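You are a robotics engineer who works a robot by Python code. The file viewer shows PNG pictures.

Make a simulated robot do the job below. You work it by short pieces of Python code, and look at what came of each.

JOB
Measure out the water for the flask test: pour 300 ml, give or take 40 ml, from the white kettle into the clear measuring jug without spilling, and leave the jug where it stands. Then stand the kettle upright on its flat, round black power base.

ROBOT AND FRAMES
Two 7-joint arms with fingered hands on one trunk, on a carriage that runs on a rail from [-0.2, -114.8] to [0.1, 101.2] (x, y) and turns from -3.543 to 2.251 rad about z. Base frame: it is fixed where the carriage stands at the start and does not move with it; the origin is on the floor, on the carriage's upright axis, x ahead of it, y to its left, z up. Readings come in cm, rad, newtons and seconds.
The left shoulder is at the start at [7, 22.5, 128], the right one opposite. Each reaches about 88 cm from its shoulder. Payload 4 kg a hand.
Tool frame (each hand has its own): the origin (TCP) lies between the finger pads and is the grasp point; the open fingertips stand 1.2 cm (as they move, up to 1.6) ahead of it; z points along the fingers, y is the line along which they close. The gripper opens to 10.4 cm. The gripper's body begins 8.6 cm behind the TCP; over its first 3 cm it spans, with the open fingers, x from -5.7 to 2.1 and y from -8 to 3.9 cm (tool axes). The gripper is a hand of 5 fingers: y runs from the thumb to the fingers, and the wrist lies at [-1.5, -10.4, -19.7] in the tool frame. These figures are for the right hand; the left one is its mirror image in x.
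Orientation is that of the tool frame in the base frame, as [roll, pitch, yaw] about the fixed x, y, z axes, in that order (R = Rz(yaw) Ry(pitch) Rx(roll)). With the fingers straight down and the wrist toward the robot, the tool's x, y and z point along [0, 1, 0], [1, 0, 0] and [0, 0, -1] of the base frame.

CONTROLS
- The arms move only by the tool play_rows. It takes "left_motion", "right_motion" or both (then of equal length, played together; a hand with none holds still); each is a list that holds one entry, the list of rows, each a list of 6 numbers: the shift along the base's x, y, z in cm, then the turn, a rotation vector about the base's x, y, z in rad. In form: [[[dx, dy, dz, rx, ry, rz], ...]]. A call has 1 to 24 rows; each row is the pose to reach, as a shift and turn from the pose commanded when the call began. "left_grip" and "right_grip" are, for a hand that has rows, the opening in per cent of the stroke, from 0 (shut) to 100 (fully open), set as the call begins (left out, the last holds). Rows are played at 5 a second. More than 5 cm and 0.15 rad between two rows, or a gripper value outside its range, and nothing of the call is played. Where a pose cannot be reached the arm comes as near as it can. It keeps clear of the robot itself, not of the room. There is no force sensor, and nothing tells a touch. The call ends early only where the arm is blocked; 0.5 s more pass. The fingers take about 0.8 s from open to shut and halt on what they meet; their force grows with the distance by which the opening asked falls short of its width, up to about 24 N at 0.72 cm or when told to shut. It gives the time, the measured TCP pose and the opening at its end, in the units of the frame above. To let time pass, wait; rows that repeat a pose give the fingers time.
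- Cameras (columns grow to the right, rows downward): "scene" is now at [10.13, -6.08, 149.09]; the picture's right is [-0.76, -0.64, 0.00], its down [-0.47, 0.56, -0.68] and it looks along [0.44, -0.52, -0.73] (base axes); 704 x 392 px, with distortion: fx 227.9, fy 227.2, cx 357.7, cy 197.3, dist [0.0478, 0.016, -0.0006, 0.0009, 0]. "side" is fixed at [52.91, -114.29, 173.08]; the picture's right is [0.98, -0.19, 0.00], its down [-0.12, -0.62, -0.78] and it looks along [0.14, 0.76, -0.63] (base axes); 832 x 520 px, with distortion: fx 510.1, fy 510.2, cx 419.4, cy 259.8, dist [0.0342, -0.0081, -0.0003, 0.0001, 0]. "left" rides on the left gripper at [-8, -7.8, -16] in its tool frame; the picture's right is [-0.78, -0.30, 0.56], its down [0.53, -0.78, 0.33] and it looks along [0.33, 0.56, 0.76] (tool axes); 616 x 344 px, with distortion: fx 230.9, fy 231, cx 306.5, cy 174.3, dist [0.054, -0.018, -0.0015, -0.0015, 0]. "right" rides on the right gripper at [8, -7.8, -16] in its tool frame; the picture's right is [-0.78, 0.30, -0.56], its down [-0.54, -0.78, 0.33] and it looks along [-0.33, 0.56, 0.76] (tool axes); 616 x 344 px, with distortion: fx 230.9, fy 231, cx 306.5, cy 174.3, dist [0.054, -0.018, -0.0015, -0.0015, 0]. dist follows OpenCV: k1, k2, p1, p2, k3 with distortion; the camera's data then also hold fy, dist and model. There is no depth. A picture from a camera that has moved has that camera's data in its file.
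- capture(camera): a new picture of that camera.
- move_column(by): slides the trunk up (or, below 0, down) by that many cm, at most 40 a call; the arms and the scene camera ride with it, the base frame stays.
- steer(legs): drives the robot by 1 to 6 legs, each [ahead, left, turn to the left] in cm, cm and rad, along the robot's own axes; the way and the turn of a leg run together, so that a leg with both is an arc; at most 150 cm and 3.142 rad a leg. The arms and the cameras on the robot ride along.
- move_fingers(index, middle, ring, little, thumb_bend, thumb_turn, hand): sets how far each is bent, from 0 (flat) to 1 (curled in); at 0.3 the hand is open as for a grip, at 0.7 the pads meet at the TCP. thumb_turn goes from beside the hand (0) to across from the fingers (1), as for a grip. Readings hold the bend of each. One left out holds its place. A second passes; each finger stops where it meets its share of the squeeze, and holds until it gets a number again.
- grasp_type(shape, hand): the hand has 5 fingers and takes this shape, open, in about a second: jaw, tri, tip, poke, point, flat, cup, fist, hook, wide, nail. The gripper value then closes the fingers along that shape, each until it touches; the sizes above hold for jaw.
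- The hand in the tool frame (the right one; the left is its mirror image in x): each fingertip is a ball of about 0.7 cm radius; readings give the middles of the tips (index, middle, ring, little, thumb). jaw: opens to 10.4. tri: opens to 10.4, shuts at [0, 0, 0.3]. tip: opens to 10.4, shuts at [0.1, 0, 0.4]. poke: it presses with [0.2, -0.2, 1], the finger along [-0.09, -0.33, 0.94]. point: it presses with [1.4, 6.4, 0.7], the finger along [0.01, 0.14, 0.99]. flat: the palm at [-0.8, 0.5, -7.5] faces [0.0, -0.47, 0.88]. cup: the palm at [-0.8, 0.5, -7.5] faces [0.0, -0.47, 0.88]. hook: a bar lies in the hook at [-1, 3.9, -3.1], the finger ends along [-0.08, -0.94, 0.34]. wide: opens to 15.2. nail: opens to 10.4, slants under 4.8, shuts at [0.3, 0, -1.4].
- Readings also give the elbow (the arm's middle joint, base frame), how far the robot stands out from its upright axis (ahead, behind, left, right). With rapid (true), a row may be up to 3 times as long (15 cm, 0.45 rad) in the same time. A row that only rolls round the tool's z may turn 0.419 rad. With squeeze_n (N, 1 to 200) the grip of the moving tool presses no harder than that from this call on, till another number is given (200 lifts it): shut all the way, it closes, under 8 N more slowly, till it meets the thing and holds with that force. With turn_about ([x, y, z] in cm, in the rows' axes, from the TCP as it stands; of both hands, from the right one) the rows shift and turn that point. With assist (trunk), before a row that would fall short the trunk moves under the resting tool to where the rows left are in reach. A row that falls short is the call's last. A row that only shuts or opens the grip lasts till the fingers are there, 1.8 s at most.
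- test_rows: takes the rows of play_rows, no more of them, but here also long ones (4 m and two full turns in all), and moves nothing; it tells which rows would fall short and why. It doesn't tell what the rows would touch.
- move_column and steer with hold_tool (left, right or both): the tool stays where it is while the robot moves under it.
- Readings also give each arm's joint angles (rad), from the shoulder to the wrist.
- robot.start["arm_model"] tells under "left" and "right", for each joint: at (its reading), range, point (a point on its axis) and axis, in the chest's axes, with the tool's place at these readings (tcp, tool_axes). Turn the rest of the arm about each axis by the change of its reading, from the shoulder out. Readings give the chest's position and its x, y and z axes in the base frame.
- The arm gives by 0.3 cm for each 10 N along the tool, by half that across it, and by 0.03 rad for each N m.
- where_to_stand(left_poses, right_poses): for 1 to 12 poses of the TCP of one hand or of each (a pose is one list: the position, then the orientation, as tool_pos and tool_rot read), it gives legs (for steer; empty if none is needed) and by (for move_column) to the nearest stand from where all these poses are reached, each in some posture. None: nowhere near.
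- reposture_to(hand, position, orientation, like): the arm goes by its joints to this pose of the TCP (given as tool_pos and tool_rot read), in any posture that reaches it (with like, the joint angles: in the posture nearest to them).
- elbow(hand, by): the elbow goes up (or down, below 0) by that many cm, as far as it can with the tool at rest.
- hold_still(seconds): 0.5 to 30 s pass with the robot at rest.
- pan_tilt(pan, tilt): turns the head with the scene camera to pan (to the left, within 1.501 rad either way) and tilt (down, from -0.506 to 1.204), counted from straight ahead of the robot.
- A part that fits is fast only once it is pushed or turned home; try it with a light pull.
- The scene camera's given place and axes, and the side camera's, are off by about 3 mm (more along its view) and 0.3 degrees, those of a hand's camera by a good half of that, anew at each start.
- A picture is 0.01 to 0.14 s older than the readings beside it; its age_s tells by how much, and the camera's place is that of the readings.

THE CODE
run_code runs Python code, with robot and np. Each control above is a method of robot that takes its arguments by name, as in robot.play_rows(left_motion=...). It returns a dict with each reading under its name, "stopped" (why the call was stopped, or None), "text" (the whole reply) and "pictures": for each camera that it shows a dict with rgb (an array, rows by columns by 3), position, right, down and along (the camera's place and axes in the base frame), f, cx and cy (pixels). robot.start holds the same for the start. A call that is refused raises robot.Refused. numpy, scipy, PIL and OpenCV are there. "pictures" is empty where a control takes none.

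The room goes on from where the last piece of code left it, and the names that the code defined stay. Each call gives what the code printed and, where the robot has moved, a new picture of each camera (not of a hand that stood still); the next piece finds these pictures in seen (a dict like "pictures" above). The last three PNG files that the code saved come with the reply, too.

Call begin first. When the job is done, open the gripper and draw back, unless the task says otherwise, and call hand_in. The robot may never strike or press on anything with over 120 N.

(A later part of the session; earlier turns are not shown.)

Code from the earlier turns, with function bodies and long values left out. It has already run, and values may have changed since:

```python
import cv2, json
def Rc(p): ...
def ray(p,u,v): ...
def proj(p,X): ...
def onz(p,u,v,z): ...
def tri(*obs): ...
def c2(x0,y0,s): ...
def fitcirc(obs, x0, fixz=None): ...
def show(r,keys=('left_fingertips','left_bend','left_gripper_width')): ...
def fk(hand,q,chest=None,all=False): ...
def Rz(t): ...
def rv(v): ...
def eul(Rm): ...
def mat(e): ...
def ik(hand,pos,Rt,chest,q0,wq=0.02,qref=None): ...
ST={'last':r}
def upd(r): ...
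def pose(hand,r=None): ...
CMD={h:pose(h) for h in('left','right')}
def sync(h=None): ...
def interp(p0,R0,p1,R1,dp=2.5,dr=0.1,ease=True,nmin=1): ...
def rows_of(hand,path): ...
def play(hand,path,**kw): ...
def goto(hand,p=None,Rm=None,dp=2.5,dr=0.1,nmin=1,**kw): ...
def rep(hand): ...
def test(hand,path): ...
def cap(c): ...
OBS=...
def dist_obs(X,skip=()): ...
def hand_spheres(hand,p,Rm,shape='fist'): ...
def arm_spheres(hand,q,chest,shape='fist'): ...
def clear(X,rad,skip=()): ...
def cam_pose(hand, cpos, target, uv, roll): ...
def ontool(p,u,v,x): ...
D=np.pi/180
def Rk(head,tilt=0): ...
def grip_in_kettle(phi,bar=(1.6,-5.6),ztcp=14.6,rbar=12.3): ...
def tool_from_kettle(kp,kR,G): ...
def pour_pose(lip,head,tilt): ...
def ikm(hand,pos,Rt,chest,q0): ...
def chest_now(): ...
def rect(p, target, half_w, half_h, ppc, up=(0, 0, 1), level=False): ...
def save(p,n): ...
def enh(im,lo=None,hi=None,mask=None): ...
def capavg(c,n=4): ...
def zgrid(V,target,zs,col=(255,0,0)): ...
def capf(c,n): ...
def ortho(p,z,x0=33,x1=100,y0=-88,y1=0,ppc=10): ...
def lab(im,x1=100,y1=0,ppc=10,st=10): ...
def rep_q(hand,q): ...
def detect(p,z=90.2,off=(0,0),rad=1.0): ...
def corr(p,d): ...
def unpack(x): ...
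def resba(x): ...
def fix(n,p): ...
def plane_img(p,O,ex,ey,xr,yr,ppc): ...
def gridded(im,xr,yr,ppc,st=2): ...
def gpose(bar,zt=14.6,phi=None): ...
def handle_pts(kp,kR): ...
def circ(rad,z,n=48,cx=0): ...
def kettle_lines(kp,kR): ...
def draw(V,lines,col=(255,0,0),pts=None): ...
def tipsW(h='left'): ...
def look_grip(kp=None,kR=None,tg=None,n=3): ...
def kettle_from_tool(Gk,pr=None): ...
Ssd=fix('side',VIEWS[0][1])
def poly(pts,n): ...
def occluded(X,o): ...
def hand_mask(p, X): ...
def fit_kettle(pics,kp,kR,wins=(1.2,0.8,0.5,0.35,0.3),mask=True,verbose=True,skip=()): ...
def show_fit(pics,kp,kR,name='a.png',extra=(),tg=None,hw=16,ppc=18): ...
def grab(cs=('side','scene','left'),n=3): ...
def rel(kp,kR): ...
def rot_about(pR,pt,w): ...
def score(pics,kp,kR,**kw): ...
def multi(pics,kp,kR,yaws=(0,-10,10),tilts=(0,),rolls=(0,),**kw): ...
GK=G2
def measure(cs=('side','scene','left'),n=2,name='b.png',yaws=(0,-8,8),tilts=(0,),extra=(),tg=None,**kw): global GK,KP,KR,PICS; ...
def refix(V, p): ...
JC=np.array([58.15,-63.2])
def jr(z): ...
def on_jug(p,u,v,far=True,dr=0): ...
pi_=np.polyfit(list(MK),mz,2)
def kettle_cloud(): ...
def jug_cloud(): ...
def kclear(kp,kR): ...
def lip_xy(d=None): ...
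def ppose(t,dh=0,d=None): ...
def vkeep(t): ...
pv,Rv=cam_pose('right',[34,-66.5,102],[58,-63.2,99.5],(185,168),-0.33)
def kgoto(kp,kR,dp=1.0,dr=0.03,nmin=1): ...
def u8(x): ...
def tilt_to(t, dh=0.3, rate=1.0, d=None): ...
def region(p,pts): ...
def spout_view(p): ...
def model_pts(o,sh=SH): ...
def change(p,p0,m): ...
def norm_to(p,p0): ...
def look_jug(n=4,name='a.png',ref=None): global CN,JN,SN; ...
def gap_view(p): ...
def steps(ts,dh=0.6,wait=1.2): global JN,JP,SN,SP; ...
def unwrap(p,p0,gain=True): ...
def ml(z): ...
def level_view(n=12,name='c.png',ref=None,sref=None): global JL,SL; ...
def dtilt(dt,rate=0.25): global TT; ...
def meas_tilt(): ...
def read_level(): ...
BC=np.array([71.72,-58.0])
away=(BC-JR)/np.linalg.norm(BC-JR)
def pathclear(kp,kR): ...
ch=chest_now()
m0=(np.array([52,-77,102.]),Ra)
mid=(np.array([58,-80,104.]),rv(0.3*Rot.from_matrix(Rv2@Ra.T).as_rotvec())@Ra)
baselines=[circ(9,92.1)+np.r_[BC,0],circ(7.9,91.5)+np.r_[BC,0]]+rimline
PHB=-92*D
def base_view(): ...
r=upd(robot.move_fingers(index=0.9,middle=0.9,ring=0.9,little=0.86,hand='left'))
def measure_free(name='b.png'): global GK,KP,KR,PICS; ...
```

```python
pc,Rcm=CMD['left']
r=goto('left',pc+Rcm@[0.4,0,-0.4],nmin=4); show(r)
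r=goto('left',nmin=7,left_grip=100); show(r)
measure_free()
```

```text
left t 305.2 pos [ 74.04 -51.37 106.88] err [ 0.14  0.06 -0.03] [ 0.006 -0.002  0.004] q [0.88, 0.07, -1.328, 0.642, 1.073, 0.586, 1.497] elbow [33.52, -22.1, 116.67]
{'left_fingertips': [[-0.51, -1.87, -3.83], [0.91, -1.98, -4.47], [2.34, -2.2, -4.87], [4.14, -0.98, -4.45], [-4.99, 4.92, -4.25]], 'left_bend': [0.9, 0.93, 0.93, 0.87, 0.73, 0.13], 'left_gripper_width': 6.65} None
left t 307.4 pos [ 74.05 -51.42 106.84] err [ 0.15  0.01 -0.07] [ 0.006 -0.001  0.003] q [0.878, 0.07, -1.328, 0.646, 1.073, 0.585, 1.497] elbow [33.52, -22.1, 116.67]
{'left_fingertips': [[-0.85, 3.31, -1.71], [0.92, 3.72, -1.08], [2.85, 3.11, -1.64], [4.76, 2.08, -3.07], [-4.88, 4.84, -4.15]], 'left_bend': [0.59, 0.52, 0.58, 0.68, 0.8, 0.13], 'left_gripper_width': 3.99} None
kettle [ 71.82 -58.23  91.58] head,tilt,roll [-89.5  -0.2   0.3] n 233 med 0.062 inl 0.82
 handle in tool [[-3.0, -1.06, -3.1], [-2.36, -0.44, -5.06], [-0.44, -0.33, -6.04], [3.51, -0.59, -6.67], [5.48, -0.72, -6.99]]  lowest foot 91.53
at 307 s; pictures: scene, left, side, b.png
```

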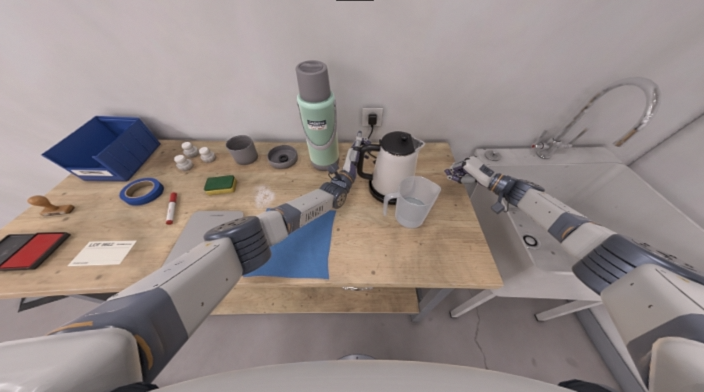

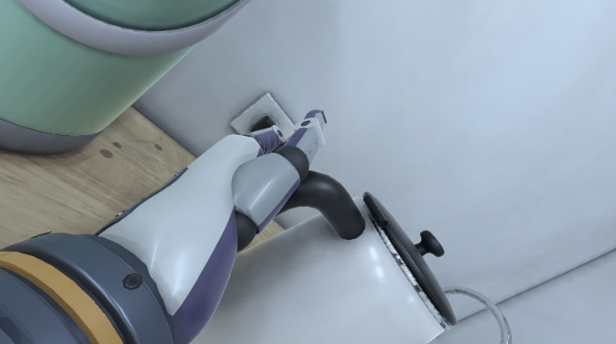

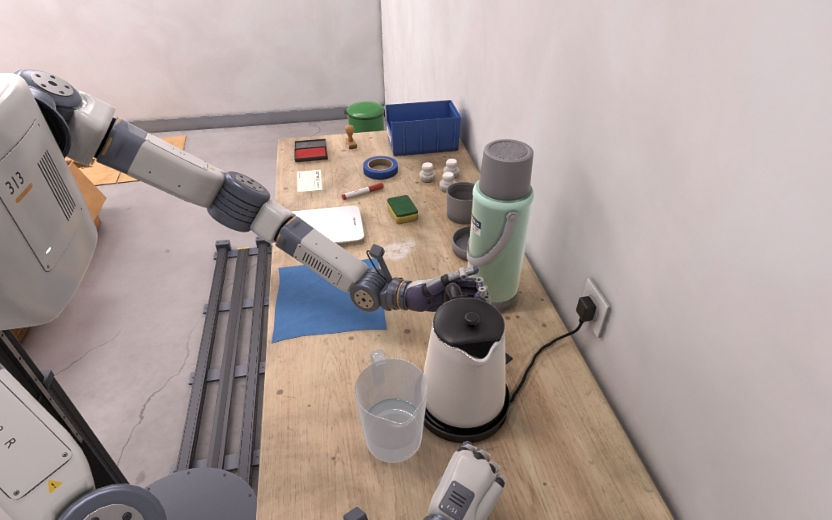

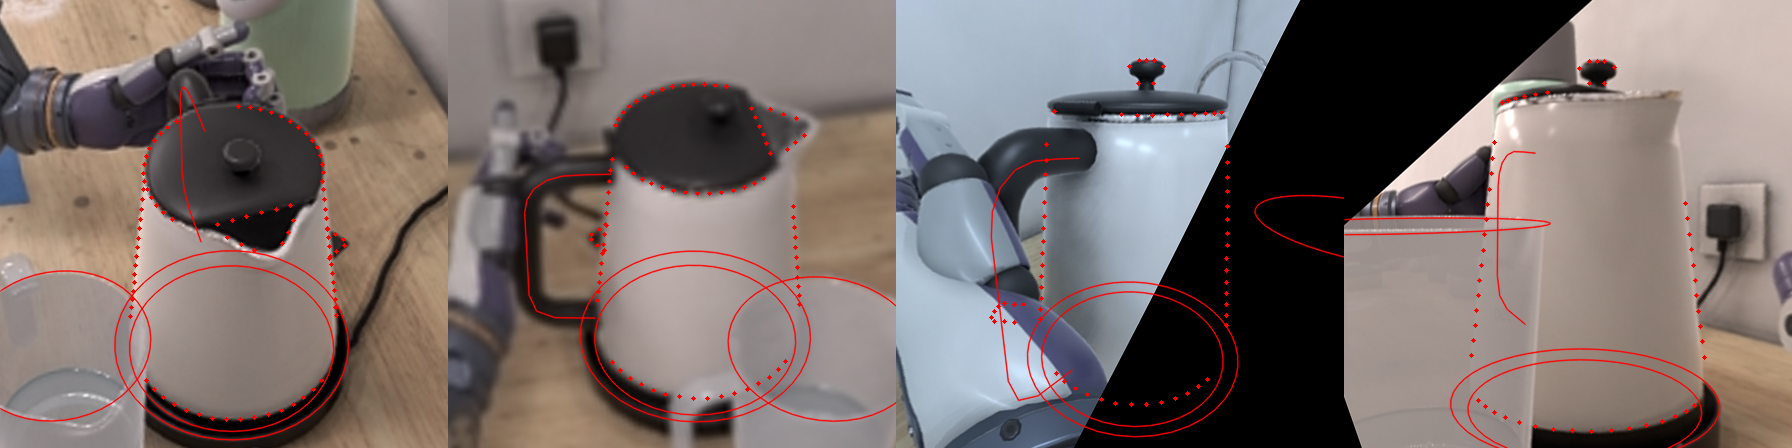

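```python
OBS['kettle']=(71.8,-58.1,8,114.5); OBS['khandle']=(71.7,-45.7,1.3,110.5); OBS['flask']=(86.1,-30.3,7.3,127)
pc,Rcm=CMD['left']; w1=pc+Rcm@[0,0.7,-0.8]; w2=pc+Rcm@[0,0.6,-7.5]; w3=w2+[-6,3,3]
path=interp(pc,Rcm,w1,Rcm,0.4)+interp(w1,Rcm,w2,Rcm,1.0)+interp(w2,Rcm,w3,Rcm,1.2)
ext=np.array([[-0.7,6.6,-3.6],[1,6.6,-3.6],[4.4,5.5,-4.5],[-4.9,4.9,-4.2],[1,5.2,-1.2],[1,3.7,-1.1],[4.7,2.1,-3.1]])
for p,Rm in path[::3]:
    dd=dist_obs(p+ext@Rm.T); print(p.round(1),{k:round(float(dd[k].min()-0.9),1) for k in('flask','khandle','kettle')})
t=test('left',path[:24])
if 'every row' in t['text']:
    play('left',path); rep('left'); measure_free()
```

```text
[ 74.  -51.3 106.9] {'flask': 8.7, 'khandle': 2.2, 'kettle': 1.6}
[ 74.3 -50.4 106.9] {'flask': 7.8, 'khandle': 2.1, 'kettle': 2.5}
[ 73.9 -49.3 106.7] {'flask': 7.0, 'khandle': 1.4, 'kettle': 3.3}
[ 72.9 -46.9 106.4] {'flask': 5.5, 'khandle': 1.2, 'kettle': 5.2}
[ 72.1 -44.8 106.1] {'flask': 4.4, 'khandle': 2.4, 'kettle': 7.1}
[ 71.8 -44.1 106.1] {'flask': 4.2, 'khandle': 2.8, 'kettle': 7.6}
[ 69.8 -43.2 107.1] {'flask': 5.2, 'khandle': 2.7, 'kettle': 8.3}
[ 67.2 -41.9 108.4] {'flask': 6.9, 'khandle': 4.0, 'kettle': 9.6}
[ 65.9 -41.2 109. ] {'flask': 7.8, 'khandle': 5.0, 'kettle': 10.4}
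every row is in reach
left fingertips at the last pose, as now bent (base frame): [[68.5, -38.5, 109.8], [69.3, -39.2, 108.1], [68.8, -39.0, 106.2], [67.6, -38.2, 104.1], [68.5, -35.3, 113.7]]
left t 313.2 pos [ 65.88 -41.29 109.01] err [-0.04 -0.06 -0.03] [ 0.006 -0.001  0.003] q [0.665, 0.508, -1.166, 1.318, 1.246, 0.463, 1.183] elbow [26.5, -7.36, 114.54]
kettle [ 71.78 -58.27  91.66] head,tilt,roll [-89.7  -0.2   0.3] n 254 med 0.073 inl 0.84
 handle in tool [[0.88, 2.79, 8.93], [1.52, 3.42, 6.97], [3.43, 3.53, 6.0], [7.38, 3.27, 5.37], [9.35, 3.14, 5.05]]  lowest foot 91.62
at 313 s; pictures: scene, left, side, b.png
```

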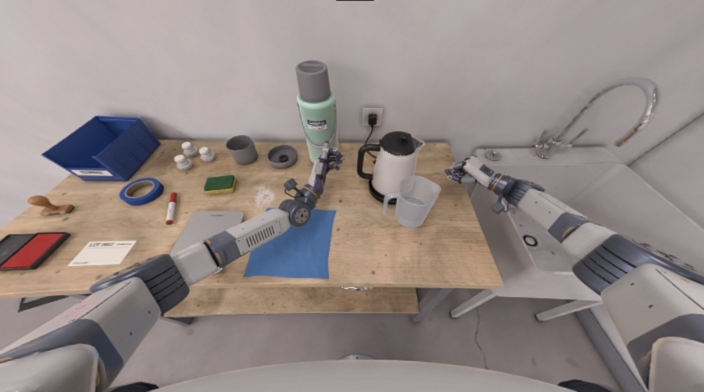

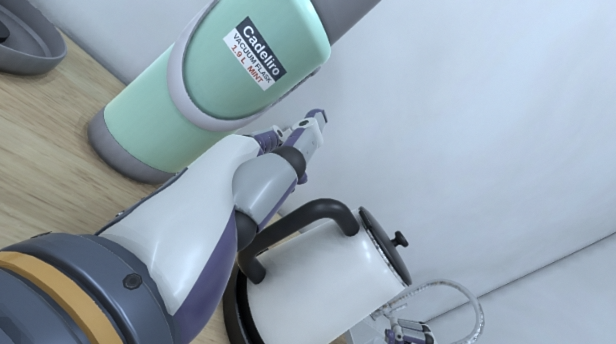

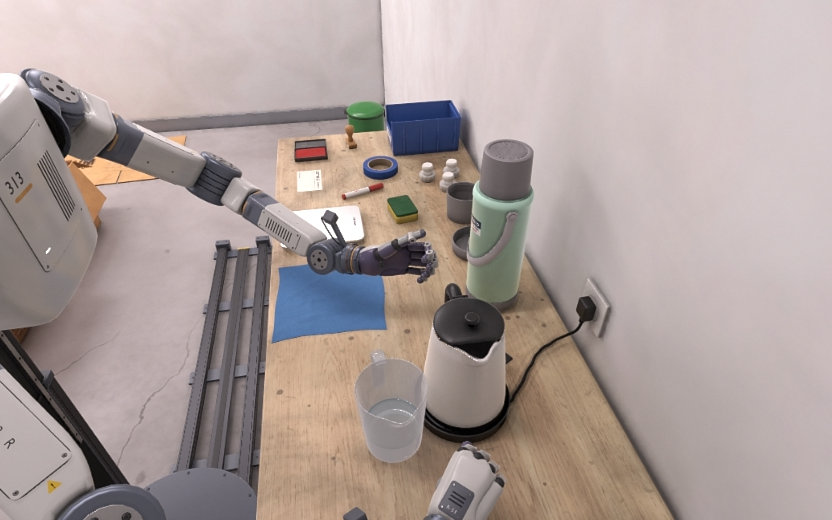

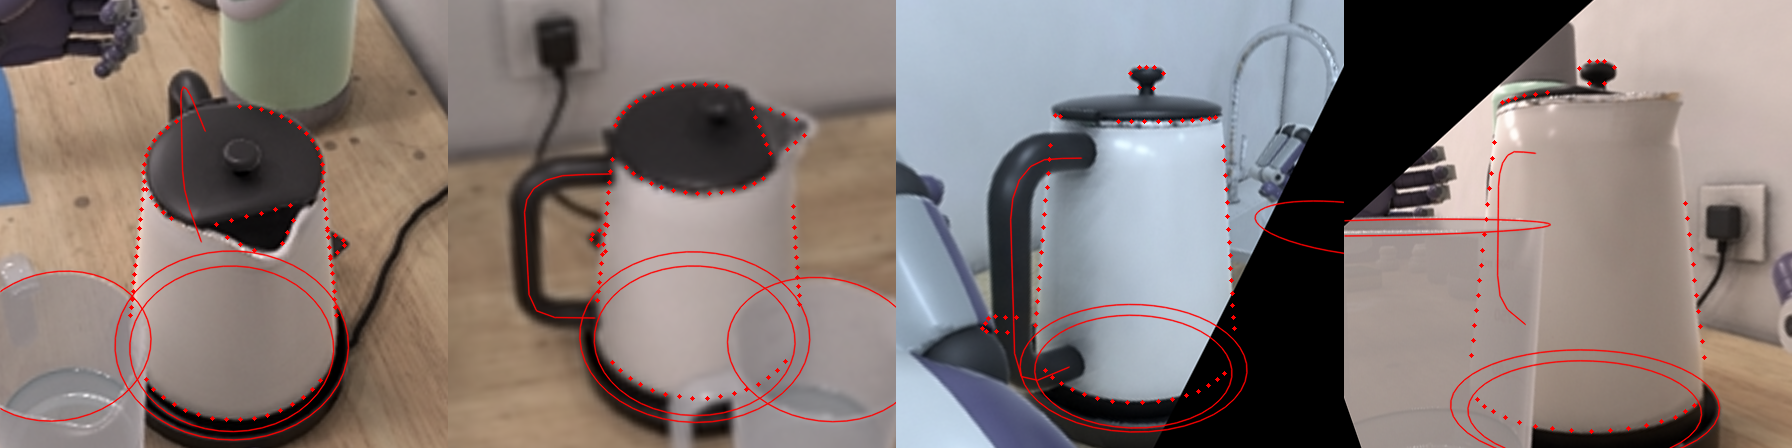

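```python
pc,Rcm=CMD['left']; tgt=pc+[-8,10,20]; t=test('left',interp(pc,Rcm,tgt,Rcm,4))
if 'every row' in t['text']: goto('left',tgt,Rcm,dp=2)
LF=fix('left',capf('left',4))
pb,Rb=CMD['right']
path=interp(pb,Rb,*mid,1.5,0.06)+interp(*mid,*m0,1.5,0.06,ease=False)+interp(*m0,pv+[0,-0.5,0.3],Rv,1.0,0.06); q=np.array(ST['last']['right_joint angles']); cl=[]
for p,Rm in path:
    q,e=ik('right',p,Rm,ch,q); cl.append(clear(*arm_spheres('right',q,ch)))
print(min(cl))
play('right',path); rep('right'); upd(robot.hold_still(seconds=2))
JF=fix('right',capf('right',30))
o=np.array(JF['position']); zs=np.arange(103,90.2,-0.02); th=np.linspace(-50,50,250)*D; TH,Z=np.meshgrid(th,zs); rr=jr(Z)
uv=proj(JF,np.c_[(JC[0]+rr*np.cos(TH)).ravel(),(JC[1]+rr*np.sin(TH)).ravel(),Z.ravel()]).reshape(*Z.shape,2).astype('f4')
g=cv2.remap(JF['rgb'],uv[...,0],uv[...,1],cv2.INTER_CUBIC)[:,::-1]; hp=cv2.GaussianBlur(g,(0,0),1.5)-cv2.blur(g,(1,61))
im=cv2.resize(u8(128+25*hp),None,fx=2,fy=1.3)
for v in(125,250,300,375,500,750,1000):
    y=int((103-np.polyval(pi_,v))/0.02*1.3); cv2.line(im,(0,y),(25,y),(255,0,0),1); cv2.putText(im,str(v),(28,y+4),0,0.45,(255,0,0),1)
V=rect(JF,[58,-63.2,98],10,10.4,40,level=True); A=u8(V['rgb']); h_=min(len(A),len(im)); save(np.hstack([A[:h_],im[:h_]]),'a.png')
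SF=fix('side',capf('side',8)); d=SF['rgb']-Ssd['rgb']
save(np.hstack([u8(SF['rgb'][90:520,240:680]),u8(128+3*d[90:520,240:680])]).repeat(2,0).repeat(2,1),'b.png')
```

```text
every row is in reach
left fingertips at the last pose, as now bent (base frame): [[60.3, -28.4, 129.9], [61.1, -29.1, 128.2], [60.6, -28.9, 126.3], [59.4, -28.1, 124.2], [60.5, -25.2, 133.8]]
left t 317.1 pos [ 57.96 -31.3  129.12] err [ 0.04 -0.07  0.08] [ 0.006 -0.001  0.003] q [0.731, 1.059, -1.005, 2.049, 2.257, 0.337, 0.442] elbow [19.38, 6.9, 125.36]
(4.8, 'table', 0)
right t 324.2 pos [ 52.03 -73.93  99.22] err [ 0.14 -0.   -0.17] [-0.001  0.001  0.002] q [-0.332, 0.274, 0.024, 1.74, 0.353, 0.298, 0.15] elbow [-1.51, -76.6, 106.11]
at 326 s; pictures: scene, right, left, side, a.png, b.png
```

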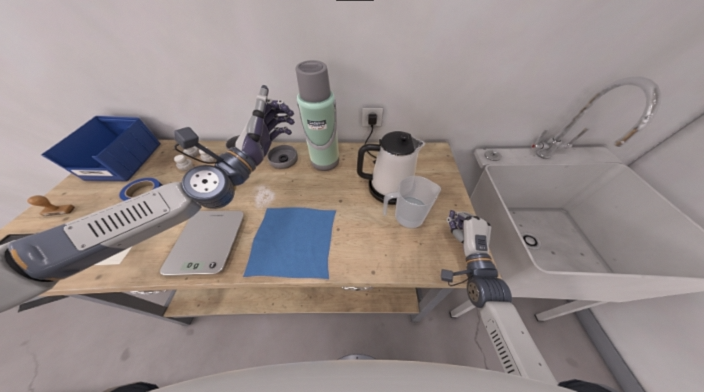

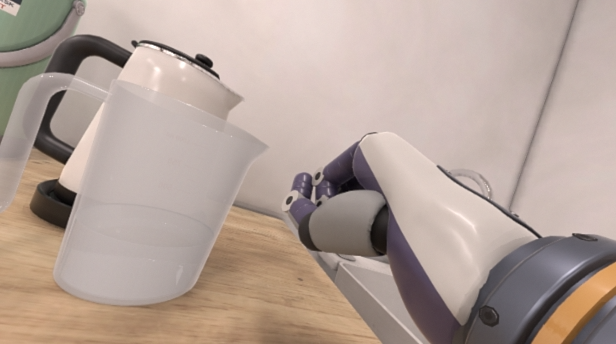

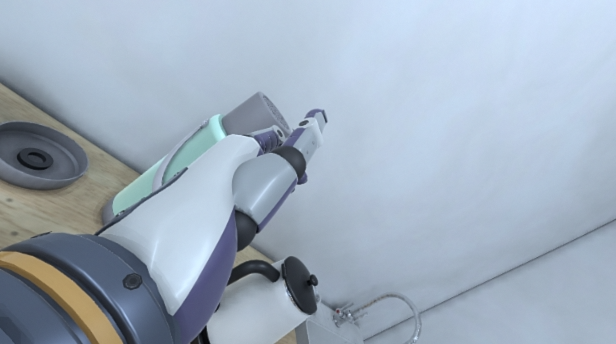

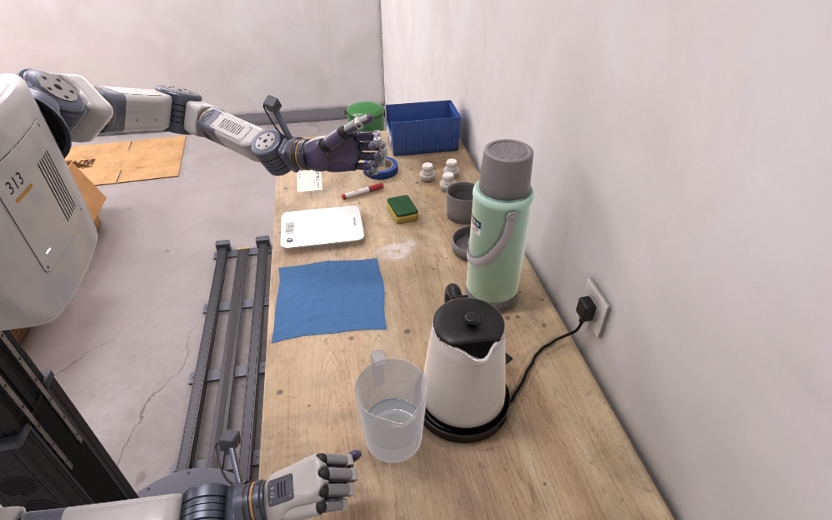

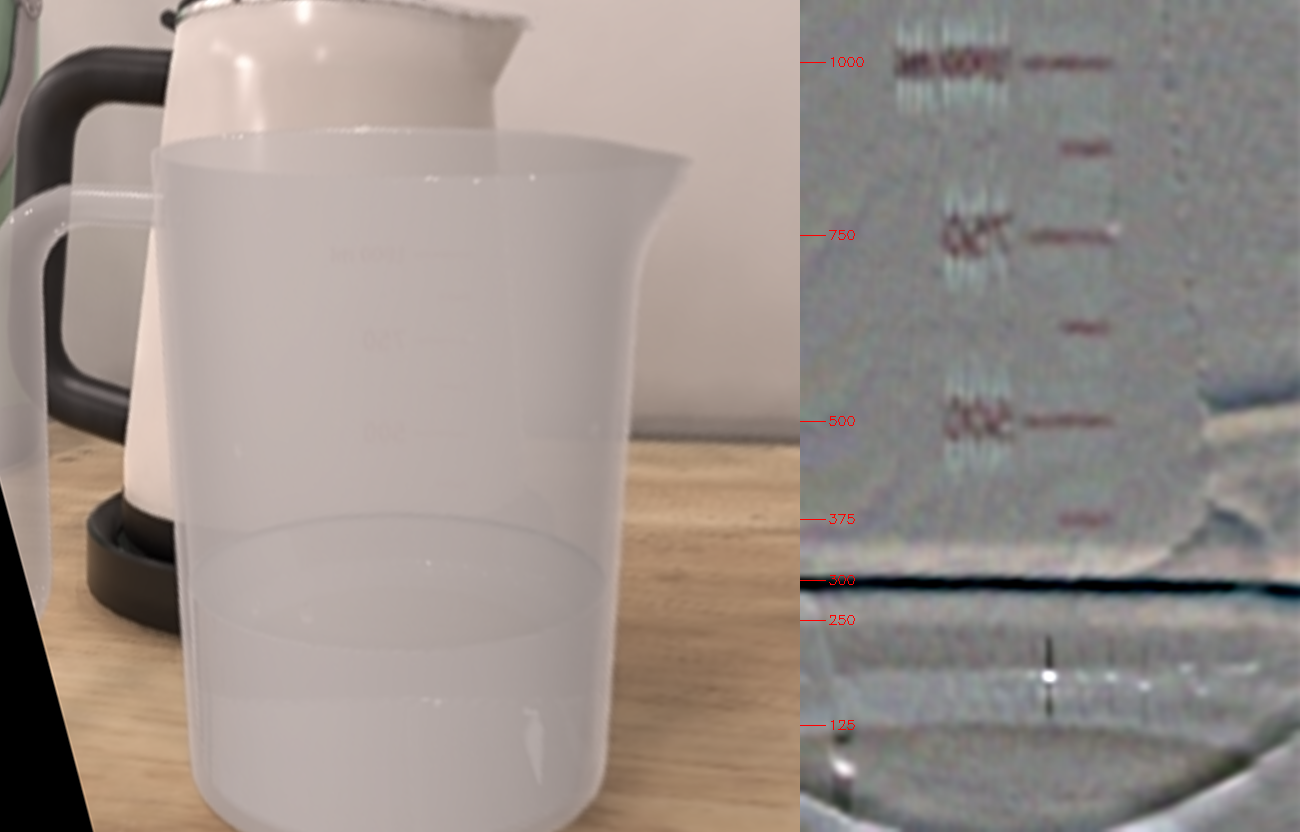

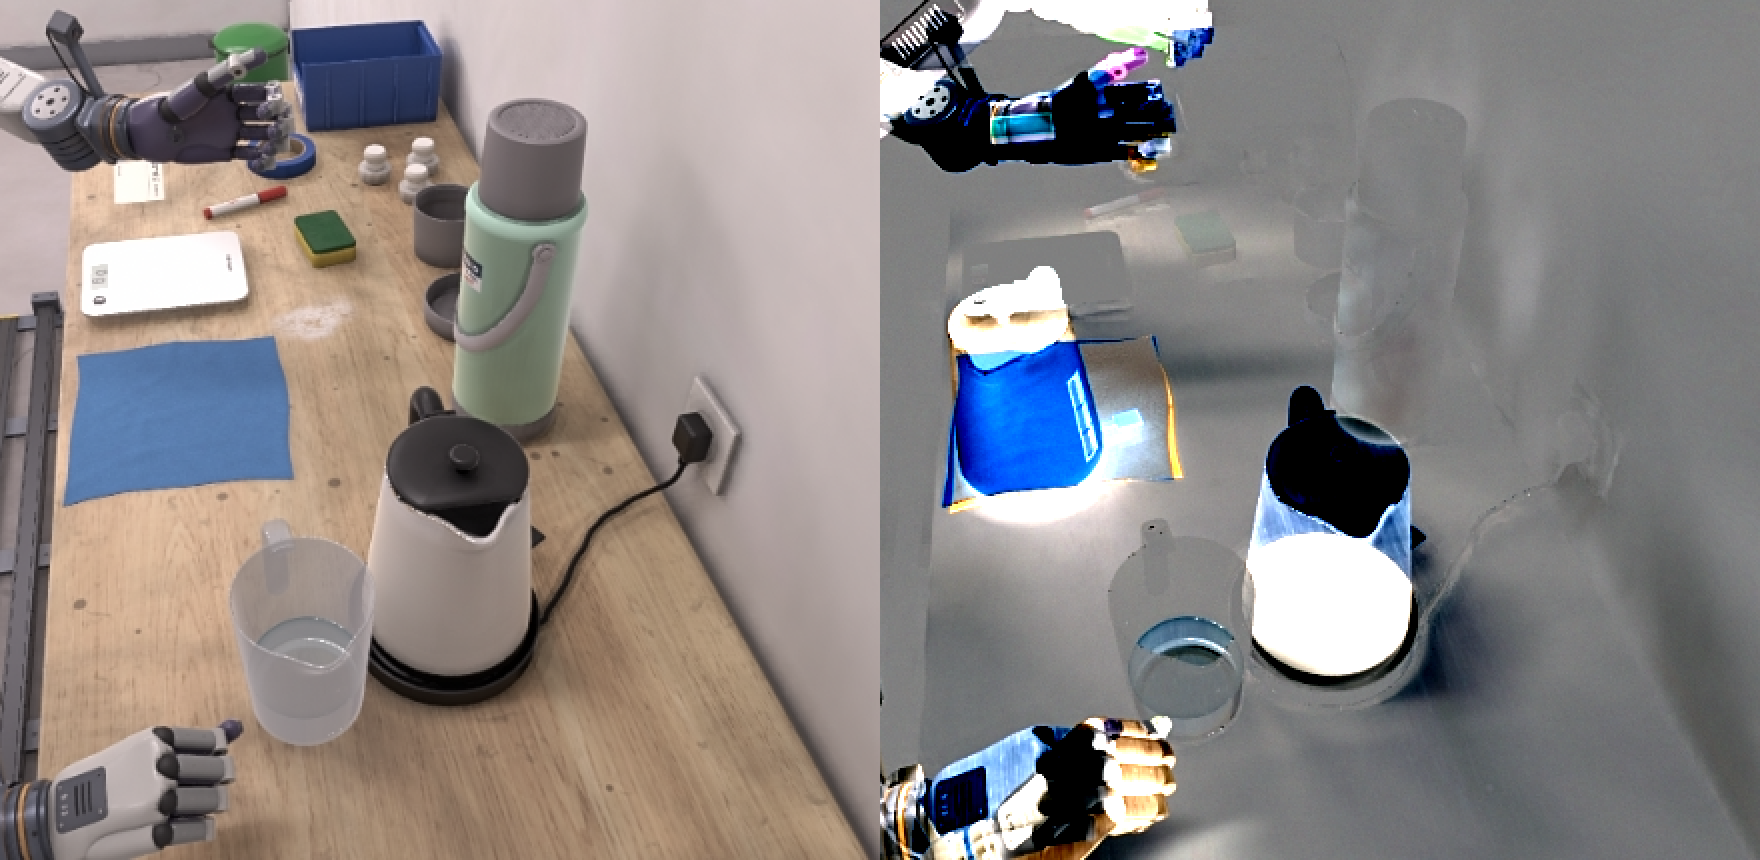

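```python
pc,Rcm=CMD['right']; tgt=pc+[0,-3,24]; path=interp(pc,Rcm,pc+[0,-2,6],Rcm,1.5)+interp(pc+[0,-2,6],Rcm,tgt,Rcm,2.5)
t=test('right',path[:24])
if 'every row' in t['text']:
    play('right',path); rep('right')
    upd(robot.grasp_type(shape='jaw',hand='right')); upd(robot.grasp_type(shape='jaw',hand='left'))
upd(robot.hold_still(seconds=3)); print(ST['last']['left_gripper_width'],ST['last']['right_gripper_width'])
PICS=grab(('side','scene'),4); KP,KR,_=fit_kettle(PICS,KP,KR,wins=(0.6,0.4,0.3)); show_fit(PICS,KP,KR,'a.png',extra=baselines,ppc=24)
```

```text
every row is in reach
right fingertips at the last pose, as now bent (base frame): [[46.5, -77.1, 125.7], [46.5, -78.6, 125.3], [46.1, -80.0, 124.9], [45.8, -81.3, 124.8], [51.0, -75.7, 126.3]]
right t 330.1 pos [ 51.89 -76.99 123.39] err [-0.   -0.06  0.  ] [0.    0.001 0.001] q [-0.209, 0.339, 0.323, 2.344, 0.426, -0.48, 0.274] elbow [2.3, -79.12, 106.49]
9.6 10.1
kettle [ 71.82 -58.26  91.68] head,tilt,roll [-90.3  -0.3   0.3] n 175 med 0.068 inl 0.81
at 336 s; pictures: scene, right, left, side, a.png
```

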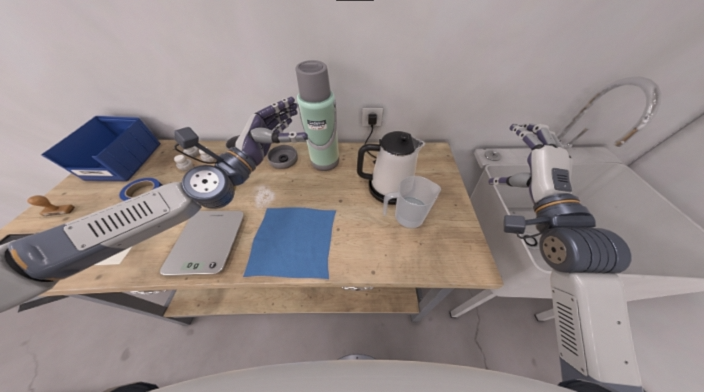

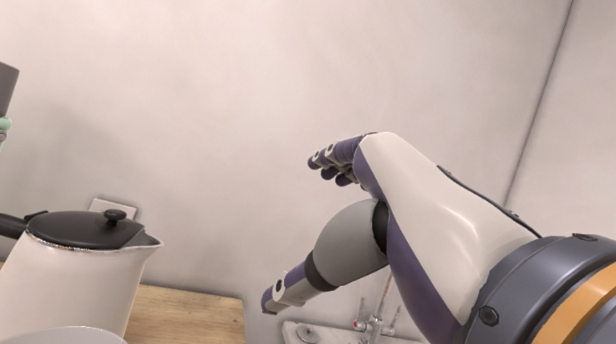

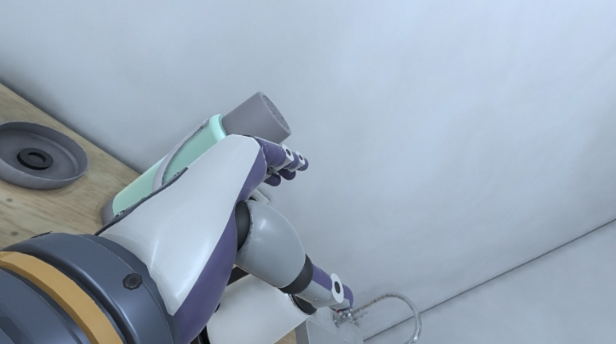

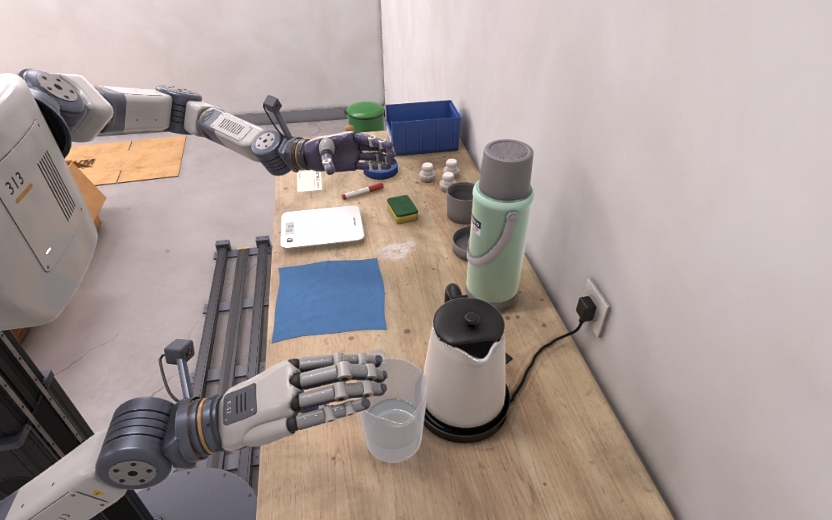

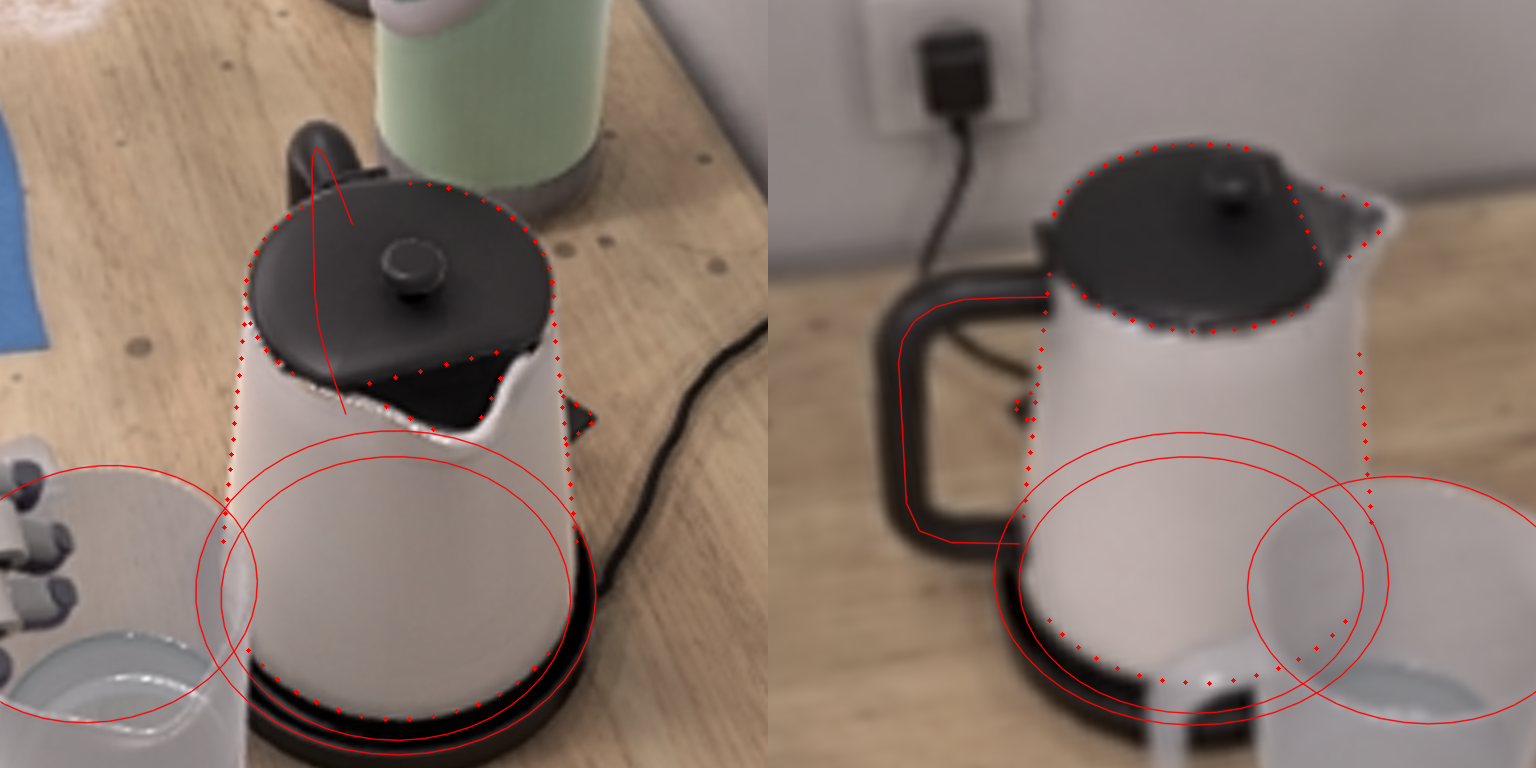

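Request:
hand_in()

```text
Handed in.
```

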